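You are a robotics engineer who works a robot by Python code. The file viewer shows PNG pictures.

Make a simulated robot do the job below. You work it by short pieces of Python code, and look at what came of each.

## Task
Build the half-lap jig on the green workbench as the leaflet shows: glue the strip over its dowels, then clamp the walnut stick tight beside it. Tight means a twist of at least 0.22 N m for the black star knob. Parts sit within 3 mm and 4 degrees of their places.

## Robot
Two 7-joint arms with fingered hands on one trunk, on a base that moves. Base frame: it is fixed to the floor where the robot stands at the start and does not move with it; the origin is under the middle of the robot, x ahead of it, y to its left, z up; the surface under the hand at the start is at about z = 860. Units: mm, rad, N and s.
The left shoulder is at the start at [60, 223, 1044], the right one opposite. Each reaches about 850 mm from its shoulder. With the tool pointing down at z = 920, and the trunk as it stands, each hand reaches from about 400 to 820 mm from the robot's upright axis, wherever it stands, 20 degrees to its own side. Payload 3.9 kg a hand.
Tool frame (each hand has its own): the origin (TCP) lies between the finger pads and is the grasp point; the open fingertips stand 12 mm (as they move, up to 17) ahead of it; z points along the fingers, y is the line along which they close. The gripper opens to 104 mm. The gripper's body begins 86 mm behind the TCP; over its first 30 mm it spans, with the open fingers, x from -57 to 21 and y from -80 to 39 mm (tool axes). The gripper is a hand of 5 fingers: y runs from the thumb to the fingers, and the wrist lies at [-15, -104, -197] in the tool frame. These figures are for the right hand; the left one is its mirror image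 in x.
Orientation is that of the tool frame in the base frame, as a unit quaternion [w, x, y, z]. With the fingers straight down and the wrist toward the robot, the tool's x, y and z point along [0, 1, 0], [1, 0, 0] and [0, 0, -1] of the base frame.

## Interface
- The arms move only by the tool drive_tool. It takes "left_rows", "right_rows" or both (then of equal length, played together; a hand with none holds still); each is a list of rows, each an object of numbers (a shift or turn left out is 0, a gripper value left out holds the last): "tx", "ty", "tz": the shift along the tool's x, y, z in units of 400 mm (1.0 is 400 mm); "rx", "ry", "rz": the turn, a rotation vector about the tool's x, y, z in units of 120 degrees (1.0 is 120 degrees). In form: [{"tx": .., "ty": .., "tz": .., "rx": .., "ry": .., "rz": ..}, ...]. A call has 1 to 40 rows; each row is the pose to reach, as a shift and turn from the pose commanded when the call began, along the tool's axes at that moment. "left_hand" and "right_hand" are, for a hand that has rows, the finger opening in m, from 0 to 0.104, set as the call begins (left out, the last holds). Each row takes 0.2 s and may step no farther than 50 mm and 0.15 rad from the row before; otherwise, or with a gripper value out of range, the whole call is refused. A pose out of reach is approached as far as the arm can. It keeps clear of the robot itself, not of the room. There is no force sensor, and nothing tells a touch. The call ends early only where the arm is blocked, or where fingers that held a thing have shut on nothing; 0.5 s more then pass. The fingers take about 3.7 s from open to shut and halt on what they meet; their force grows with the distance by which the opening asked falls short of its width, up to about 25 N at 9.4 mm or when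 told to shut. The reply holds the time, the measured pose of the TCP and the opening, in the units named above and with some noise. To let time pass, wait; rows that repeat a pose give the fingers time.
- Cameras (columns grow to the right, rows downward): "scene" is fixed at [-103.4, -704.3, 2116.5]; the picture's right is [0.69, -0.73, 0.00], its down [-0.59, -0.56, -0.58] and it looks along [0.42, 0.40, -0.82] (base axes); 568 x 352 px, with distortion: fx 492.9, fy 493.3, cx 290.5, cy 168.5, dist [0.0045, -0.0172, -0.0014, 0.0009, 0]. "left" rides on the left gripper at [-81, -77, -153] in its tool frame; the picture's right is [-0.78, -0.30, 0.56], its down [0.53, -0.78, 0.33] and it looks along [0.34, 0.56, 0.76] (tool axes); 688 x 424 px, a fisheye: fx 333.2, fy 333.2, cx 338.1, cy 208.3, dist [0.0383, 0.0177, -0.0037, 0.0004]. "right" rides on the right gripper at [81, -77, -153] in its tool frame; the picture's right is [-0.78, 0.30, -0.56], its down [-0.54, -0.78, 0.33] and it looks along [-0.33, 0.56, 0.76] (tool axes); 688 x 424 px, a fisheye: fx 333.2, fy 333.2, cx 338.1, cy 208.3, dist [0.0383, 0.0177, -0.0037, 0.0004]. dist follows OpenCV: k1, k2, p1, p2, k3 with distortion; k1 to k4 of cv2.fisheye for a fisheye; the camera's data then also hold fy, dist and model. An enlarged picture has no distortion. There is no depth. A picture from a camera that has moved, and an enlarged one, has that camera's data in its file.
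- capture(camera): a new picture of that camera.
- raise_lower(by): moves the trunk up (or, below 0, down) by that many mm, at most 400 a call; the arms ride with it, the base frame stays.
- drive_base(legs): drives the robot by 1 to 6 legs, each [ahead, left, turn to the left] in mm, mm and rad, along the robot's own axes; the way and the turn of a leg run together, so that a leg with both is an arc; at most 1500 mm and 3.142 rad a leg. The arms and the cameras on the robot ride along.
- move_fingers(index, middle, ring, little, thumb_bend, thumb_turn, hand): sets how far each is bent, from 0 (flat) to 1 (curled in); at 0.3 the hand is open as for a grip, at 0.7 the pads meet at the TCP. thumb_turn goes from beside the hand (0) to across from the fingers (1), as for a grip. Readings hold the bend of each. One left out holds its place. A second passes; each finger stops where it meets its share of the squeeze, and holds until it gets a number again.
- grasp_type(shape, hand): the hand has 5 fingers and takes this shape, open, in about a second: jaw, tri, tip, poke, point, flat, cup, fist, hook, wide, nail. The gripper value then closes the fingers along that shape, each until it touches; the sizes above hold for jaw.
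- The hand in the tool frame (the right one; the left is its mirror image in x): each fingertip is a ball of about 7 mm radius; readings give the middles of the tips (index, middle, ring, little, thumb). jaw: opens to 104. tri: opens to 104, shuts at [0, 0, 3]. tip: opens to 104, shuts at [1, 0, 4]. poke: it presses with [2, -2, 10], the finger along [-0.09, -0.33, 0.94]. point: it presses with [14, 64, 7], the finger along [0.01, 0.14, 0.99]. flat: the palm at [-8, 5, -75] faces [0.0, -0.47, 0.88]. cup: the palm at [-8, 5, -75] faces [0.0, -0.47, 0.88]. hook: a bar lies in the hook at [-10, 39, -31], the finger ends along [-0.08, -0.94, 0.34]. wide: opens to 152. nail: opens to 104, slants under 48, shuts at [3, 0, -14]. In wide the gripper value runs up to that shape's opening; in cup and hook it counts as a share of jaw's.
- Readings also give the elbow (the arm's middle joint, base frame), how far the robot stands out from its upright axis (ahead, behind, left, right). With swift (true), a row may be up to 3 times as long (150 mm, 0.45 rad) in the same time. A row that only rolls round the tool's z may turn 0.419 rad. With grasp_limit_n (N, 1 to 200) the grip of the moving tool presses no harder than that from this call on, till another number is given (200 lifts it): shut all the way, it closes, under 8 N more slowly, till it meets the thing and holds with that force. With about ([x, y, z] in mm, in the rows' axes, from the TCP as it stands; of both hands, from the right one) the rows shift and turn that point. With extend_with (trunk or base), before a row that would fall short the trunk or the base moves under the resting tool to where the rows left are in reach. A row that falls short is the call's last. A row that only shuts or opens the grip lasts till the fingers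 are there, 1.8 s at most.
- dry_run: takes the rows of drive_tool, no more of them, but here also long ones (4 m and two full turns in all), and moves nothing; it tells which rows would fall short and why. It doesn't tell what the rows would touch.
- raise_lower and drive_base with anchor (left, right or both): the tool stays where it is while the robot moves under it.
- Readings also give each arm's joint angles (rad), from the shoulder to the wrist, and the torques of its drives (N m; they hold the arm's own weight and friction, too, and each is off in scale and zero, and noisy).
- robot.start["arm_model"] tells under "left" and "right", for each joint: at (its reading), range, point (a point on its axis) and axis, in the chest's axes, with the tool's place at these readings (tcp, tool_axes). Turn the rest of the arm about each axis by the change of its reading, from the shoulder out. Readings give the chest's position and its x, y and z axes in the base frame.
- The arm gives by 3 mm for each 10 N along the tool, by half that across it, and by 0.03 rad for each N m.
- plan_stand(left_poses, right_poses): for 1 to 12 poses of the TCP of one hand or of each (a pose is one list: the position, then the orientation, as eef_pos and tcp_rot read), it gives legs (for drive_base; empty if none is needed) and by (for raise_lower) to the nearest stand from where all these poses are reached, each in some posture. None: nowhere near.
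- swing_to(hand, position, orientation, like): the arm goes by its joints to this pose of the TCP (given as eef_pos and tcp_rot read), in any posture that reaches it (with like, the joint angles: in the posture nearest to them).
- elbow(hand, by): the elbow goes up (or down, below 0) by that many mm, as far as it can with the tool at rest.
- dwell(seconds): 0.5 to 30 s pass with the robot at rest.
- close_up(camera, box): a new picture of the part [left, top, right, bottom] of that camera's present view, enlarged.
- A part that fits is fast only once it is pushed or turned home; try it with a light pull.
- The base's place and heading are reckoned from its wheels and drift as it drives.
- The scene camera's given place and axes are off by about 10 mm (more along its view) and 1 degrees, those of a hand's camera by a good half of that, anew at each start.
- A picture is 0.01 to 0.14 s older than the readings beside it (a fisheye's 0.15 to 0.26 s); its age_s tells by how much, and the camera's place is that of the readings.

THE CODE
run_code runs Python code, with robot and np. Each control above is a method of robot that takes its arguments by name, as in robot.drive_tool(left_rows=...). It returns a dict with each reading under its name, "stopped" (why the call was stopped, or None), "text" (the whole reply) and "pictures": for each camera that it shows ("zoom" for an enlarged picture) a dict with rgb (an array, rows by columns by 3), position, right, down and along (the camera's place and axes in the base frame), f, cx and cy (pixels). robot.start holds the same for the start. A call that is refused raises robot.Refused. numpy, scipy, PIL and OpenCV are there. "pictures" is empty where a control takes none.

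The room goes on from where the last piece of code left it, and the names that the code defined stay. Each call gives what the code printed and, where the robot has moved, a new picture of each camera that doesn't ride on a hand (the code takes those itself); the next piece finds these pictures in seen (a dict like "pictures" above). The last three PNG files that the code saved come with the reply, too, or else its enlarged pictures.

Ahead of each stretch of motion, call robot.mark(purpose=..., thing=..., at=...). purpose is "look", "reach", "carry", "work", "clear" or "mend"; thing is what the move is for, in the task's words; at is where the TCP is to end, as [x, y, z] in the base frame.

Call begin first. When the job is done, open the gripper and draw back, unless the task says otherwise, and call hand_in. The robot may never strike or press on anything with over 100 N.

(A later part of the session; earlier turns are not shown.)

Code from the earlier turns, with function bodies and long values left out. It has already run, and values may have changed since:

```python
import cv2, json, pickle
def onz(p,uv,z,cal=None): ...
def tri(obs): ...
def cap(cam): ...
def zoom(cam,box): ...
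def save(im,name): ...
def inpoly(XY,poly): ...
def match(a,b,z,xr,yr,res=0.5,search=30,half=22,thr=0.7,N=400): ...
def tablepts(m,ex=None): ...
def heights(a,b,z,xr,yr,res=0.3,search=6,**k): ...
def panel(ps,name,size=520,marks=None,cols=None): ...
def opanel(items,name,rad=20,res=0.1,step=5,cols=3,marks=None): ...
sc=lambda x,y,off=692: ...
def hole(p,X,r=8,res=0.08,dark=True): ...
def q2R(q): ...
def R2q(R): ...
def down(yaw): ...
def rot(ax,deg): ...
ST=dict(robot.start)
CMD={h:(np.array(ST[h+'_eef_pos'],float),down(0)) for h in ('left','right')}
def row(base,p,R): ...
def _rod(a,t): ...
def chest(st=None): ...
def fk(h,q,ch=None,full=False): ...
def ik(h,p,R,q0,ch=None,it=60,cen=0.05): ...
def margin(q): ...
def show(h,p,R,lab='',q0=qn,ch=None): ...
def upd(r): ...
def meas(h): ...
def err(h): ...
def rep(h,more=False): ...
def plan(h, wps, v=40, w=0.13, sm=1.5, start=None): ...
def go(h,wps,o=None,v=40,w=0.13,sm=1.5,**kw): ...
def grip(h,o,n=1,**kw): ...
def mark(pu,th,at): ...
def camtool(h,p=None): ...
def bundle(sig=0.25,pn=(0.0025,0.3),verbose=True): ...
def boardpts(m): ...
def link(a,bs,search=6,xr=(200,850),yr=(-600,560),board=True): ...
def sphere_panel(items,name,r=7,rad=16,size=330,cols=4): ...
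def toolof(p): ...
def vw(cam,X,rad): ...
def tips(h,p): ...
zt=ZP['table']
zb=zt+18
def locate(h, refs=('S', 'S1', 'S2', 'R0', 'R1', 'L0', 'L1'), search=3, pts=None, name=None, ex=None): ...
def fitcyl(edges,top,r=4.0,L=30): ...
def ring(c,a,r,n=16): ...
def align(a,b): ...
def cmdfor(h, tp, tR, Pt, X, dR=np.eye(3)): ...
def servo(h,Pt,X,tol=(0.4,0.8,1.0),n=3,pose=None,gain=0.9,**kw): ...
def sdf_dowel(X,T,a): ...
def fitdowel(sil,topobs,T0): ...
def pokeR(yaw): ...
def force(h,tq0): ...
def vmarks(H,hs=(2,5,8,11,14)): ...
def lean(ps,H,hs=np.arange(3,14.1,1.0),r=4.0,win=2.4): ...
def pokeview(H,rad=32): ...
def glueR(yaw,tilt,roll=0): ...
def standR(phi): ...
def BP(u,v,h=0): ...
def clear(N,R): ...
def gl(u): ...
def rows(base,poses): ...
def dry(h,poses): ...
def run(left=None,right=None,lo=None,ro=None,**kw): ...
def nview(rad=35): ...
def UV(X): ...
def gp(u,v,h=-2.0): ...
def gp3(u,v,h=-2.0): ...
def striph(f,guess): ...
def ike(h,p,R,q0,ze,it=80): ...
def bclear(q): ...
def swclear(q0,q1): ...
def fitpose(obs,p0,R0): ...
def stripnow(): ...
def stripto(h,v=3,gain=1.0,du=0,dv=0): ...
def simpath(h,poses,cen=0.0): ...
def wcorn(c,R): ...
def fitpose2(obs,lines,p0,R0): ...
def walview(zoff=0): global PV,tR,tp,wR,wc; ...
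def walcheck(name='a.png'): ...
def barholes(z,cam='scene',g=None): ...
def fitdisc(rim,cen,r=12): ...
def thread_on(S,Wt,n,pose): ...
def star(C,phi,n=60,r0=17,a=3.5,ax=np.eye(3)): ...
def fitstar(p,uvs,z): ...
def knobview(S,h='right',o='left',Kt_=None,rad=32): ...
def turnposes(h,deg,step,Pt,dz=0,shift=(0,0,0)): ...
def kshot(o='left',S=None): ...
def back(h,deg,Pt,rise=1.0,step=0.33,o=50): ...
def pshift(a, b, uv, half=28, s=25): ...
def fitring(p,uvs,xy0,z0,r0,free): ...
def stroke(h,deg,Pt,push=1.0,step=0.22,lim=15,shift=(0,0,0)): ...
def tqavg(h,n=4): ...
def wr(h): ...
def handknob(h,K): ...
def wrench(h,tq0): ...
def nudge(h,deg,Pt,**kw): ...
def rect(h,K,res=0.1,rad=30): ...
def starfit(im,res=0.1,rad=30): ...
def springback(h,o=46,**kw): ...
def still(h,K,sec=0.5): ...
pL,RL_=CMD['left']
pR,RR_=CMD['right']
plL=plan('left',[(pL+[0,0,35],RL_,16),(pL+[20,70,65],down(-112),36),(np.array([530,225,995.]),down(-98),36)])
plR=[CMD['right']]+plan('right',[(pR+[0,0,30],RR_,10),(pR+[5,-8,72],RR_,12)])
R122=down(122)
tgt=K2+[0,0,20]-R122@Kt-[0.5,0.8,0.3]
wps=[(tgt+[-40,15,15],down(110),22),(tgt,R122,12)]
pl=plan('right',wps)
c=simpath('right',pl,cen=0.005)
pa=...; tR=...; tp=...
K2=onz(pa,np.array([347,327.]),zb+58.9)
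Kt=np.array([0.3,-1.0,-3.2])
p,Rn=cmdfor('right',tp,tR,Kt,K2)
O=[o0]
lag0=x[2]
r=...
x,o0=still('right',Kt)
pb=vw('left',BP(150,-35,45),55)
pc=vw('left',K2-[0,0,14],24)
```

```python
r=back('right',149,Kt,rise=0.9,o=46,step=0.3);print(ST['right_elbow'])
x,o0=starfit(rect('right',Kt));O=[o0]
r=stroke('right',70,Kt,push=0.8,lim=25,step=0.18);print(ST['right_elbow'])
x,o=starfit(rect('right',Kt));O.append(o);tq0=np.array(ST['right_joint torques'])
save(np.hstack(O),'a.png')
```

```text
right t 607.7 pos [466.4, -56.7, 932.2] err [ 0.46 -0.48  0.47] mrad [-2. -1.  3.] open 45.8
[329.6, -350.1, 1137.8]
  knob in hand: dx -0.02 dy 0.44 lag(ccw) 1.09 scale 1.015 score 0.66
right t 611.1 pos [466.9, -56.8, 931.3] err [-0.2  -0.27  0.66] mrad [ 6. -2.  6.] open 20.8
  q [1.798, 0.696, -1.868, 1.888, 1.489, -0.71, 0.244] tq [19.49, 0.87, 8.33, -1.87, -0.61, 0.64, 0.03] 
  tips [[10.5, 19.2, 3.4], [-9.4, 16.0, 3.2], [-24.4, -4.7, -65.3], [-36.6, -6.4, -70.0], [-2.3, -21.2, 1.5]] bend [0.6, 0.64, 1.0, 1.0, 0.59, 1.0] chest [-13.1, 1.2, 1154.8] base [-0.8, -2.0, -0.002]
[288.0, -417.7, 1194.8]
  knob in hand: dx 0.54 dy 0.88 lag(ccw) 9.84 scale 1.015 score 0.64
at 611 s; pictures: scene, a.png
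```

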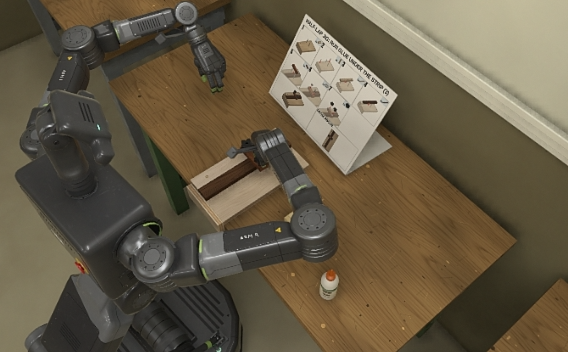

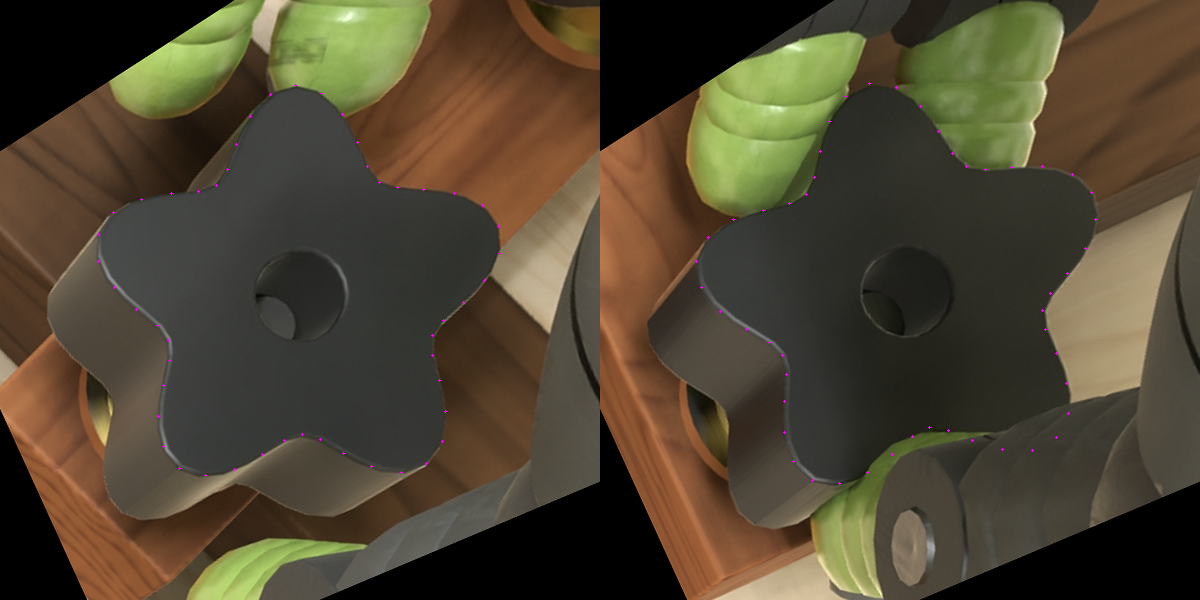

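```python
tq0=np.array([18.5,0.4,8.6,-1.0,-0.2,0.7,-0.04])
r=nudge('right',25,Kt);x,o0=starfit(rect('right',Kt))
x,o1=still('right',Kt,1.5)
save(np.hstack([o0,o1]),'a.png')
locate('left',search=7)
pb=vw('left',BP(150,-35,45),55)
panel([pb,vw('scene',BP(-35,-25,18),45)],'b.png',marks=[K2,BP(0,0,18),BP(-45,21,18),BP(-45,-21,18)])
```

```text
right t 612.5 pos [465.9, -57.3, 932.0] err [-1.41 -0.37  1.47] mrad [ 3. -2.  9.] open 20.9
  q [1.798, 0.661, -1.857, 2.007, 1.072, -0.918, 0.998] tq [17.48, -0.06, 8.53, -1.56, -0.64, -0.23, 0.24] 
  tips [[10.0, 19.9, 3.8], [-9.4, 16.0, 3.2], [-24.4, -4.7, -65.3], [-36.6, -6.4, -70.0], [-2.3, -21.2, 1.5]] bend [0.6, 0.64, 1.0, 1.0, 0.58, 1.0] chest [-12.7, 1.4, 1154.9] base [-0.8, -2.0, -0.002]
  yaw 32.0 wrench [-2.26  0.74  1.25 -0.   -0.04  0.47] None
  knob in hand: dx -0.04 dy 0.73 lag(ccw) 7.68 scale 1.014 score 0.64
right t 614.0 pos [466.1, -57.5, 932.0] err [-1.21 -0.57  1.47] mrad [ 7. -4. 11.] open 20.8
  q [1.798, 0.661, -1.857, 2.005, 1.073, -0.918, 0.995] tq [17.68, 0.14, 7.78, -1.14, -0.4, 0.06, 0.25] 
  tips [[9.0, 20.3, 4.0], [-9.8, 15.8, 3.0], [-24.4, -4.7, -65.3], [-36.6, -6.4, -70.0], [-1.0, -21.2, 2.2]] bend [0.6, 0.64, 1.0, 1.0, 0.58, 1.0] chest [-12.7, 1.3, 1154.9] base [-0.8, -2.0, -0.002]
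  wrench [-1.1   0.6   2.02 -0.01 -0.02  0.44]
  knob in hand: dx -0.29 dy 0.63 lag(ccw) 5.56 scale 1.015 score 0.64
left located n 264 res 0.09 fix [0.28 2.44 0.68] [-0.21  0.61  0.31] tool-cmd [-4.89  1.15  1.35] [-0.9 -0.7  1. ]
at 614 s; pictures: scene, a.png, b.png
```

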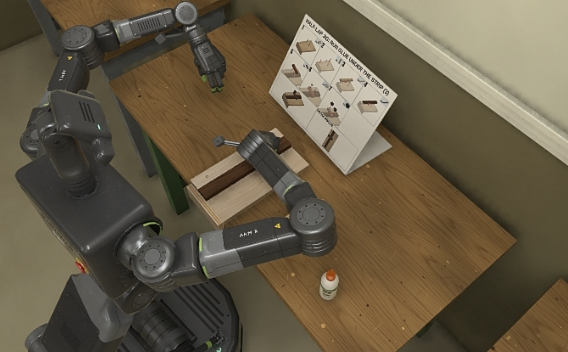

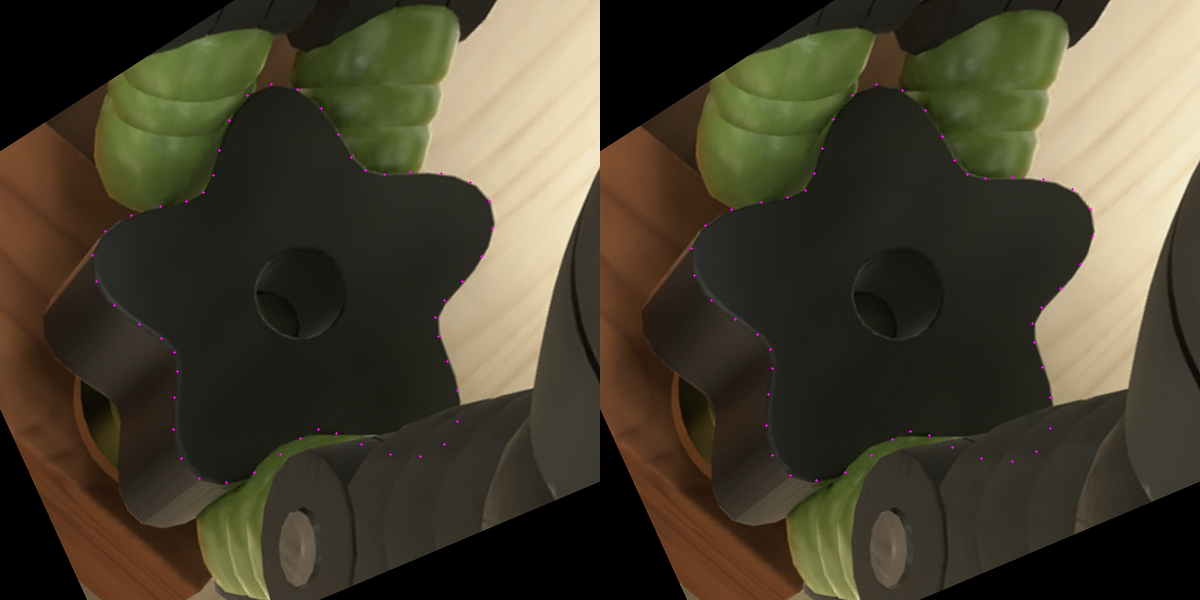

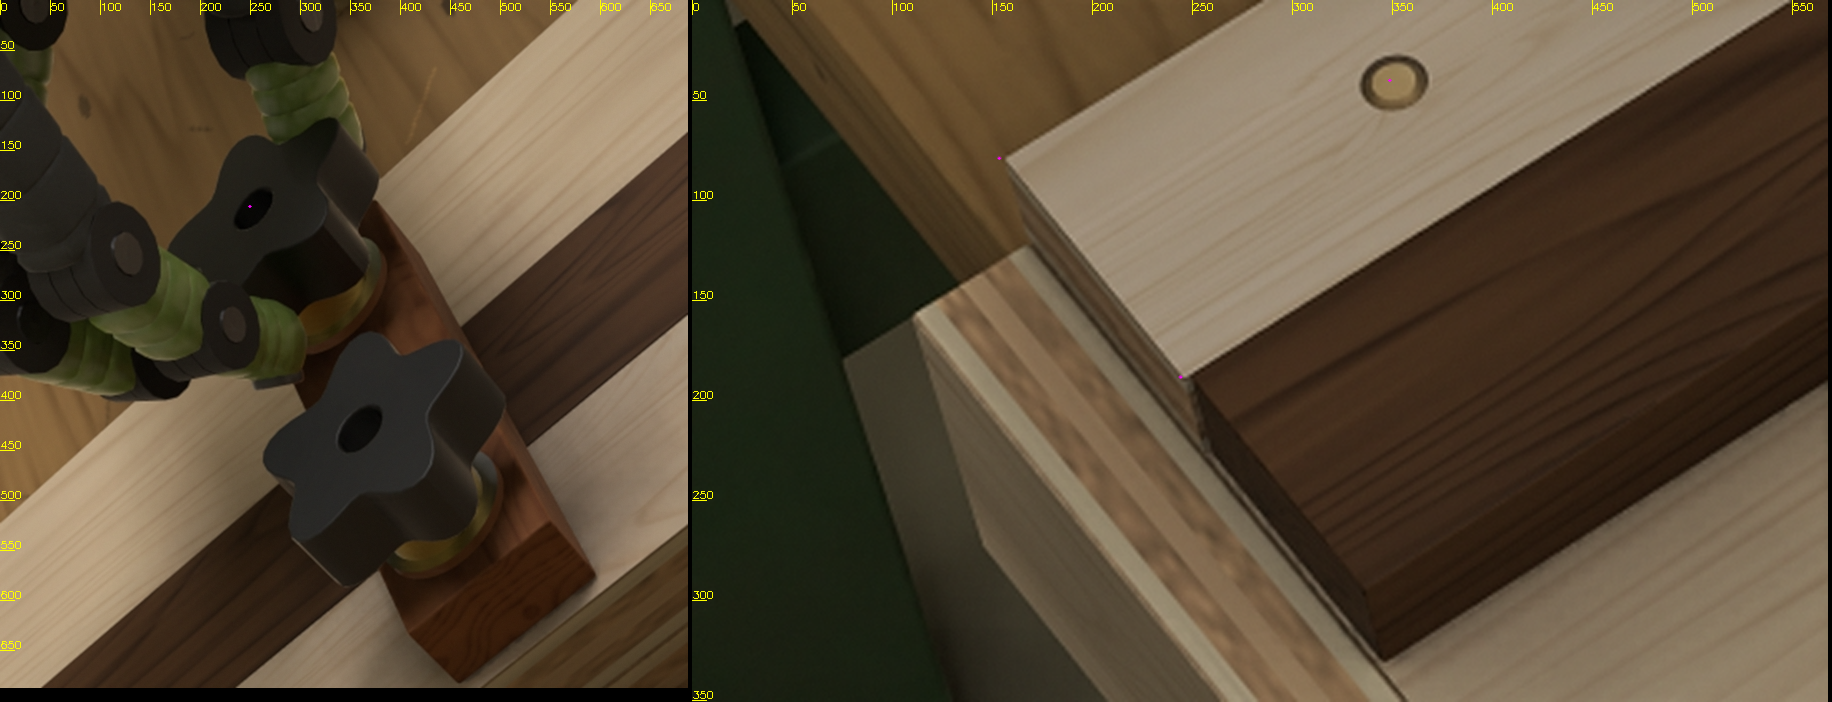

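```python
r=nudge('right',10,Kt)
x,o1=still('right',Kt,1.0)
mark('clear','black star knob',[470,-215,1020])
springback('right',o=48,refs=('S','S1','S2','S3','R0','R1','L0','L1'))
x,o2=starfit(rect('right',Kt))
save(np.hstack([o1,o2]),'a.png')
```

```text
right t 615.0 pos [466.1, -57.7, 932.0] err [-1.24 -0.59  1.51] mrad [-1. -4. 12.] open 20.8
  q [1.799, 0.62, -1.861, 2.03, 0.99, -1.04, 1.227] tq [17.61, -0.51, 7.52, -0.63, -0.31, 0.1, 0.37] 
  tips [[9.0, 20.3, 4.0], [-9.8, 15.8, 3.0], [-24.4, -4.7, -65.3], [-36.6, -6.4, -70.0], [-1.0, -21.2, 2.2]] bend [0.6, 0.64, 1.0, 1.0, 0.58, 1.0] chest [-12.5, 0.1, 1156.9] base [-0.8, -2.0, -0.002]
  yaw 22.0 wrench [-0.23  0.67  2.2  -0.02 -0.03  0.55] None
right t 616.0 pos [466.0, -57.7, 931.9] err [-1.34 -0.59  1.41] mrad [-3. -5. 12.] open 20.8
  q [1.799, 0.62, -1.861, 2.03, 0.99, -1.042, 1.229] tq [17.45, -0.49, 8.03, -0.66, -0.28, 0.24, 0.38] 
  tips [[9.0, 20.3, 4.0], [-9.8, 15.8, 3.0], [-24.4, -4.7, -65.3], [-36.6, -6.4, -70.0], [0.0, -20.5, 2.1]] bend [0.6, 0.64, 1.0, 1.0, 0.58, 1.0] chest [-12.4, 0.1, 1156.9] base [-0.8, -2.0, -0.002]
  wrench [ 0.24  0.71  1.75 -0.01 -0.03  0.53]
  knob in hand: dx -0.26 dy 0.72 lag(ccw) 5.03 scale 1.014 score 0.66
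right located n 237 res 0.10 fix [2.41 1.84 0.22] [-0.17 -0.34 -1.6 ] tool-cmd [ 0.34 -0.97  1.06] [-2.5 -6.3 14.2]
right located n 239 res 0.10 fix [2.43 1.8  0.18] [-0.16 -0.32 -1.63] tool-cmd [ 0.34 -0.95  1.03] [-2.5 -6.3 14.1]
right t 617.7 pos [466.3, -57.2, 930.7] err [-1.04 -0.09  0.21] mrad [-2. -3.  3.] open 48.7
  q [1.798, 0.616, -1.861, 2.03, 0.986, -1.051, 1.241] tq [19.25, -0.14, 9.08, -0.54, -0.7, 0.36, -0.03] 
  tips [[9.2, 31.2, 4.3], [-8.7, 30.5, 2.9], [-24.6, -7.2, -56.1], [-35.7, -7.8, -61.6], [0.5, -32.2, 3.5]] bend [0.51, 0.52, 0.96, 0.96, 0.5, 1.0] chest [-12.1, 0.3, 1156.9] base [-0.8, -2.0, -0.002]
right located n 237 res 0.10 fix [1.36 1.14 0.62] [-0.62  0.8   1.4 ] tool-cmd [ 0.12 -0.37 -0.01] [-3.2 -4.5  3.8]
right located n 235 res 0.10 fix [1.36 1.14 0.6 ] [-0.62  0.81  1.4 ] tool-cmd [ 0.12 -0.37 -0.  ] [-3.2 -4.5  3.7]
  spring-back mrad [ -0.7   1.8 -10.4] mm [-0.22  0.6  -1.06]
  spring-back mrad [ -0.7   1.8 -10.4] mm [-0.23  0.57 -1.04]
  readings mrad [ 1.12  1.66 -8.87] wrench released [ 1.42  0.5   3.58  0.   -0.    0.48]
  knob in hand: dx 0.96 dy 1.10 lag(ccw) 6.66 scale 1.022 score 0.74
at 618 s; pictures: scene, a.png
```

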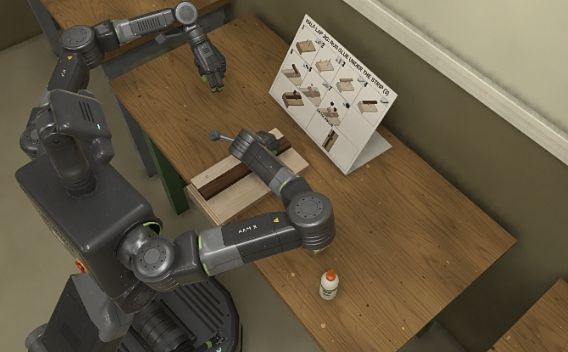

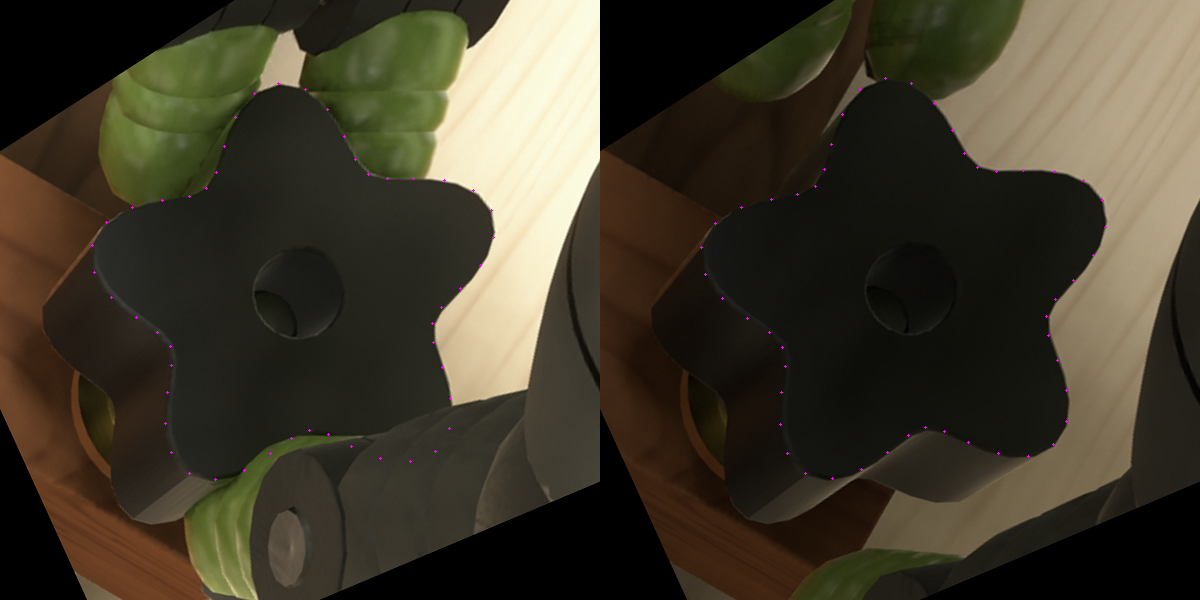

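```python
p0,R0_=CMD['right']
END=np.array([450,-215,1040.])
wps=[(p0+[0,0,35],R0_,16),(p0+[-4,-50,85],R0_,34),(END,down(35),34)]
pl=plan('right',wps);c=simpath('right',pl,cen=0.01);dry('right',wps)
if c>40:
    mark('clear','black star knob',END)
    r=run(right=pl);rep('right');print(ST['right_elbow'])
locate('right',refs=('S','S1','S2','S3','R0','R1'),search=7);locate('left',search=7)
pa=vw('left',BP(130,-35,25),190);pb=vw('left',BP(150,-30,35),62)
panel([pa,pb],'a.png')
z=zoom('scene',[170,110,400,252]);save(cv2.resize(z['rgb'].astype(np.uint8),None,fx=2.5,fy=2.5,interpolation=cv2.INTER_CUBIC),'b.png')
walcheck('c.png')
```

```text
elbow z 1189.0 end [ 175. -512. 1189.] m 0.46 {'hand': 182, 'wrist': 221, 'fore': 149, 'upper': 142, 'cam': 266, 'elbow': 134}
right t 620.9 pos [450.0, -215.7, 1040.0] err [ 0.  -0.7  0. ] mrad [ 2.  4. -0.] open 48.7
[170.6, -513.9, 1207.2]
right located n 215 res 0.10 fix [ 0.43  0.07 -0.77] [ 0.05 -1.15  0.71] tool-cmd [ 0.07 -0.85 -0.12] [ 0.5  2.2 -0.1]
left located n 261 res 0.10 fix [0.63 1.84 0.59] [-1.16  0.72 -0.24] tool-cmd [-4.79  0.23  1.47] [ 0.  -0.3  0.7]
at 621 s; pictures: scene, a.png, b.png, c.png
```

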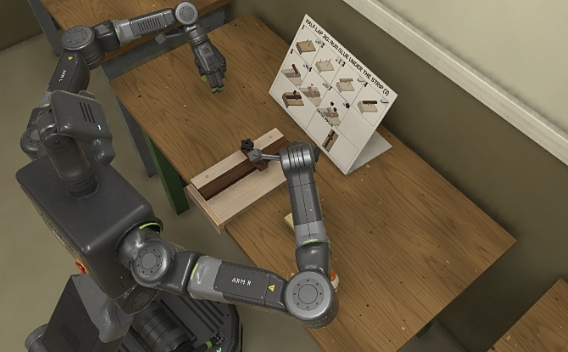

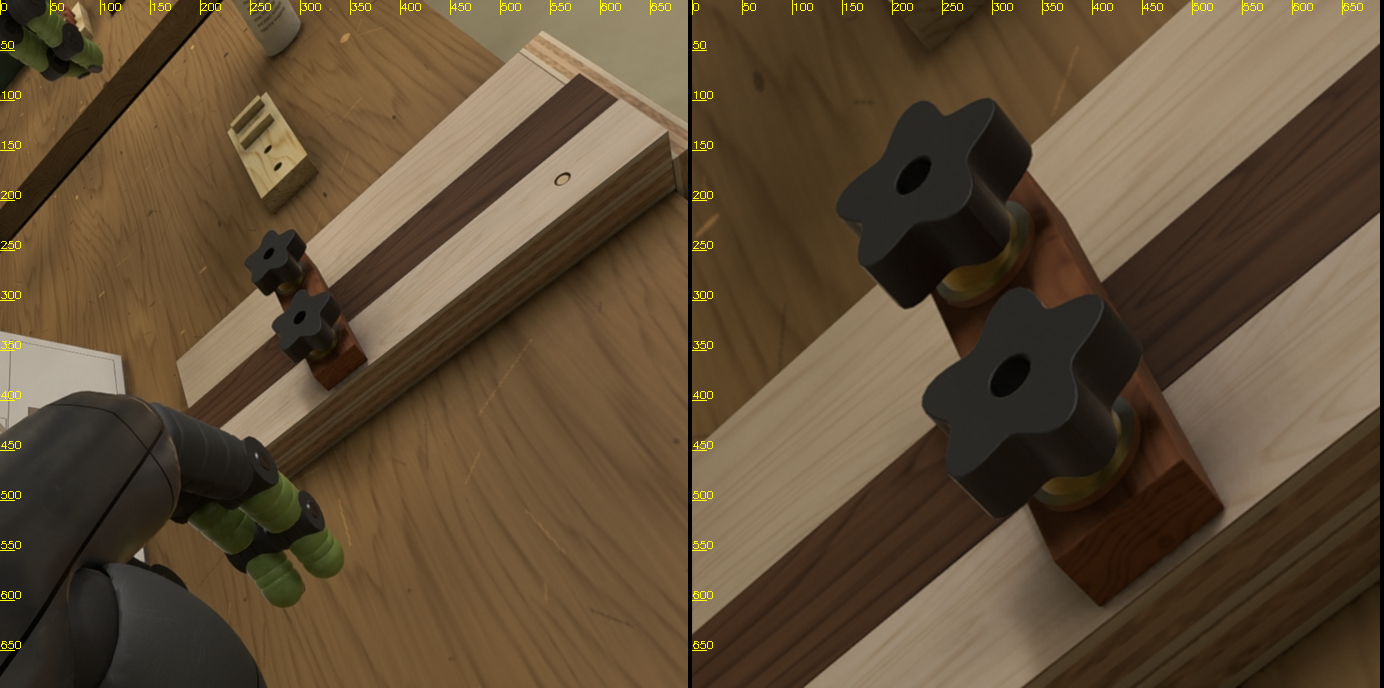

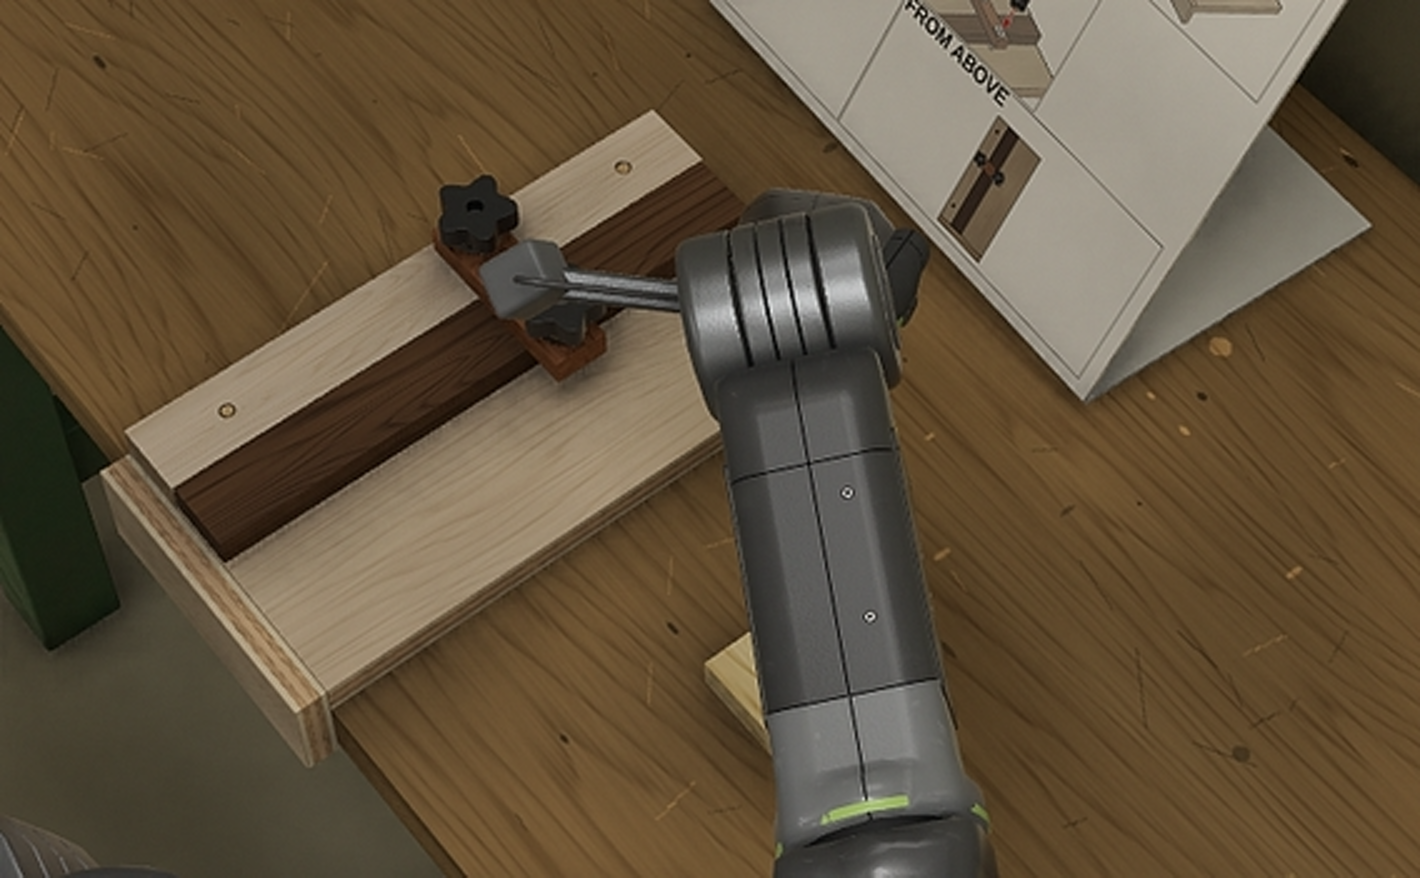

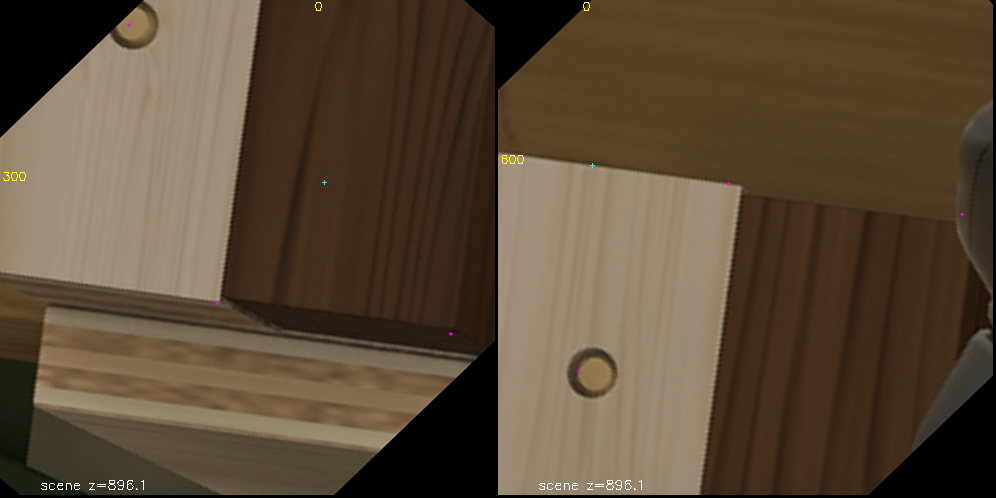

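```python
z=zoom('scene',[305,124,357,156]);pb=vw('left',np.array([321,-456,930.]),110)
panel([pb,z],'a.png')
panel([vw('right',BP(115,-60,20),190),vw('right',BP(150,-40,35),65)],'b.png')
```

```text
Traceback (most recent call last):
  File "code176", line 1, in <module>
    z=zoom('scene',[305,124,357,156]);pb=vw('left',np.array([321,-456,930.]),110)
                                         ~~^^^^^^^^^^^^^^^^^^^^^^^^^^^^^^^^^^^^^^
  File "code22", line 14, in vw
    p=view(cam,X,rad,fresh=False)
  File "code7", line 30, in view
    return zoom(cam,[uv[0]-h,uv[1]-h,uv[0]+h,uv[1]+h])
  File "code7", line 26, in zoom
    p=dict(robot.close_up(camera=cam,box=[int(round(v)) for v in b])['pictures']['zoom']);p['cam']=cam;p['R0']=camR(p);return p
           ~~~~~~~~~~~~~~^^^^^^^^^^^^^^^^^^^^^^^^^^^^^^^^^^^^^^^^^^^
Refused: -8 is not a number from 0 to 424
at 621 s; pictures: 2933_zoom.png
```

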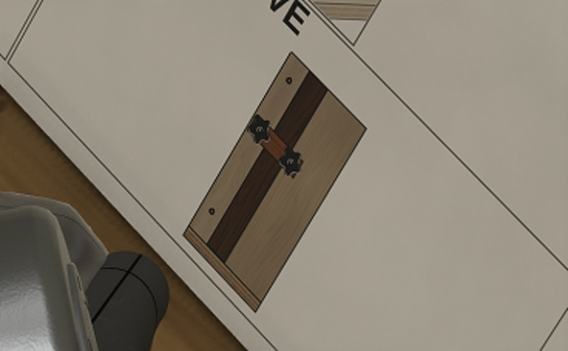

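```python
panel([cap('left'),cap('right')],'a.png',marks=[[321,-456,zt],[321,-456,1005]])
```

```text
at 621 s; pictures: a.png
```

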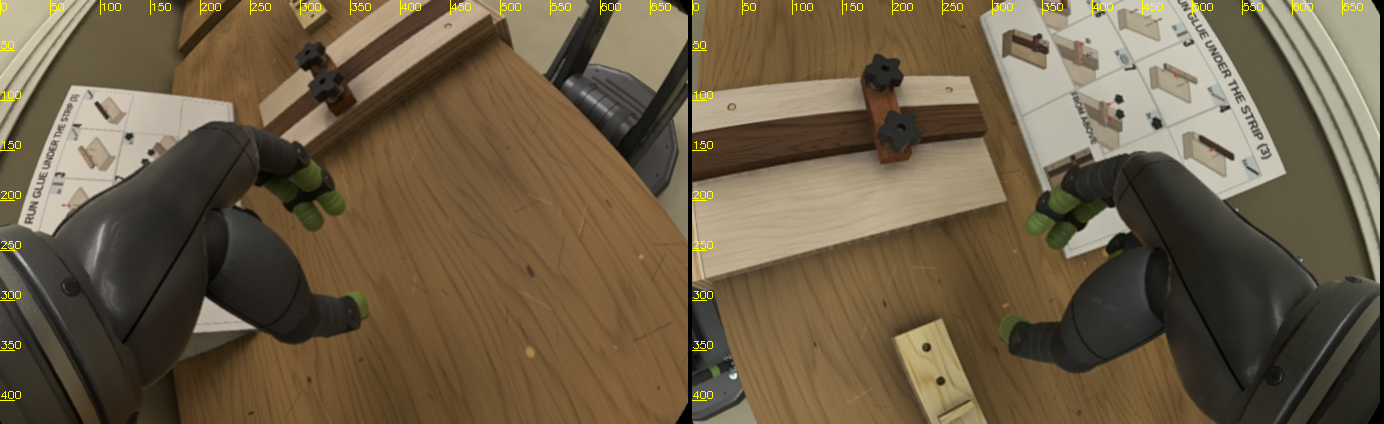

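Request:
hand_in()

```text
Handed in.
```

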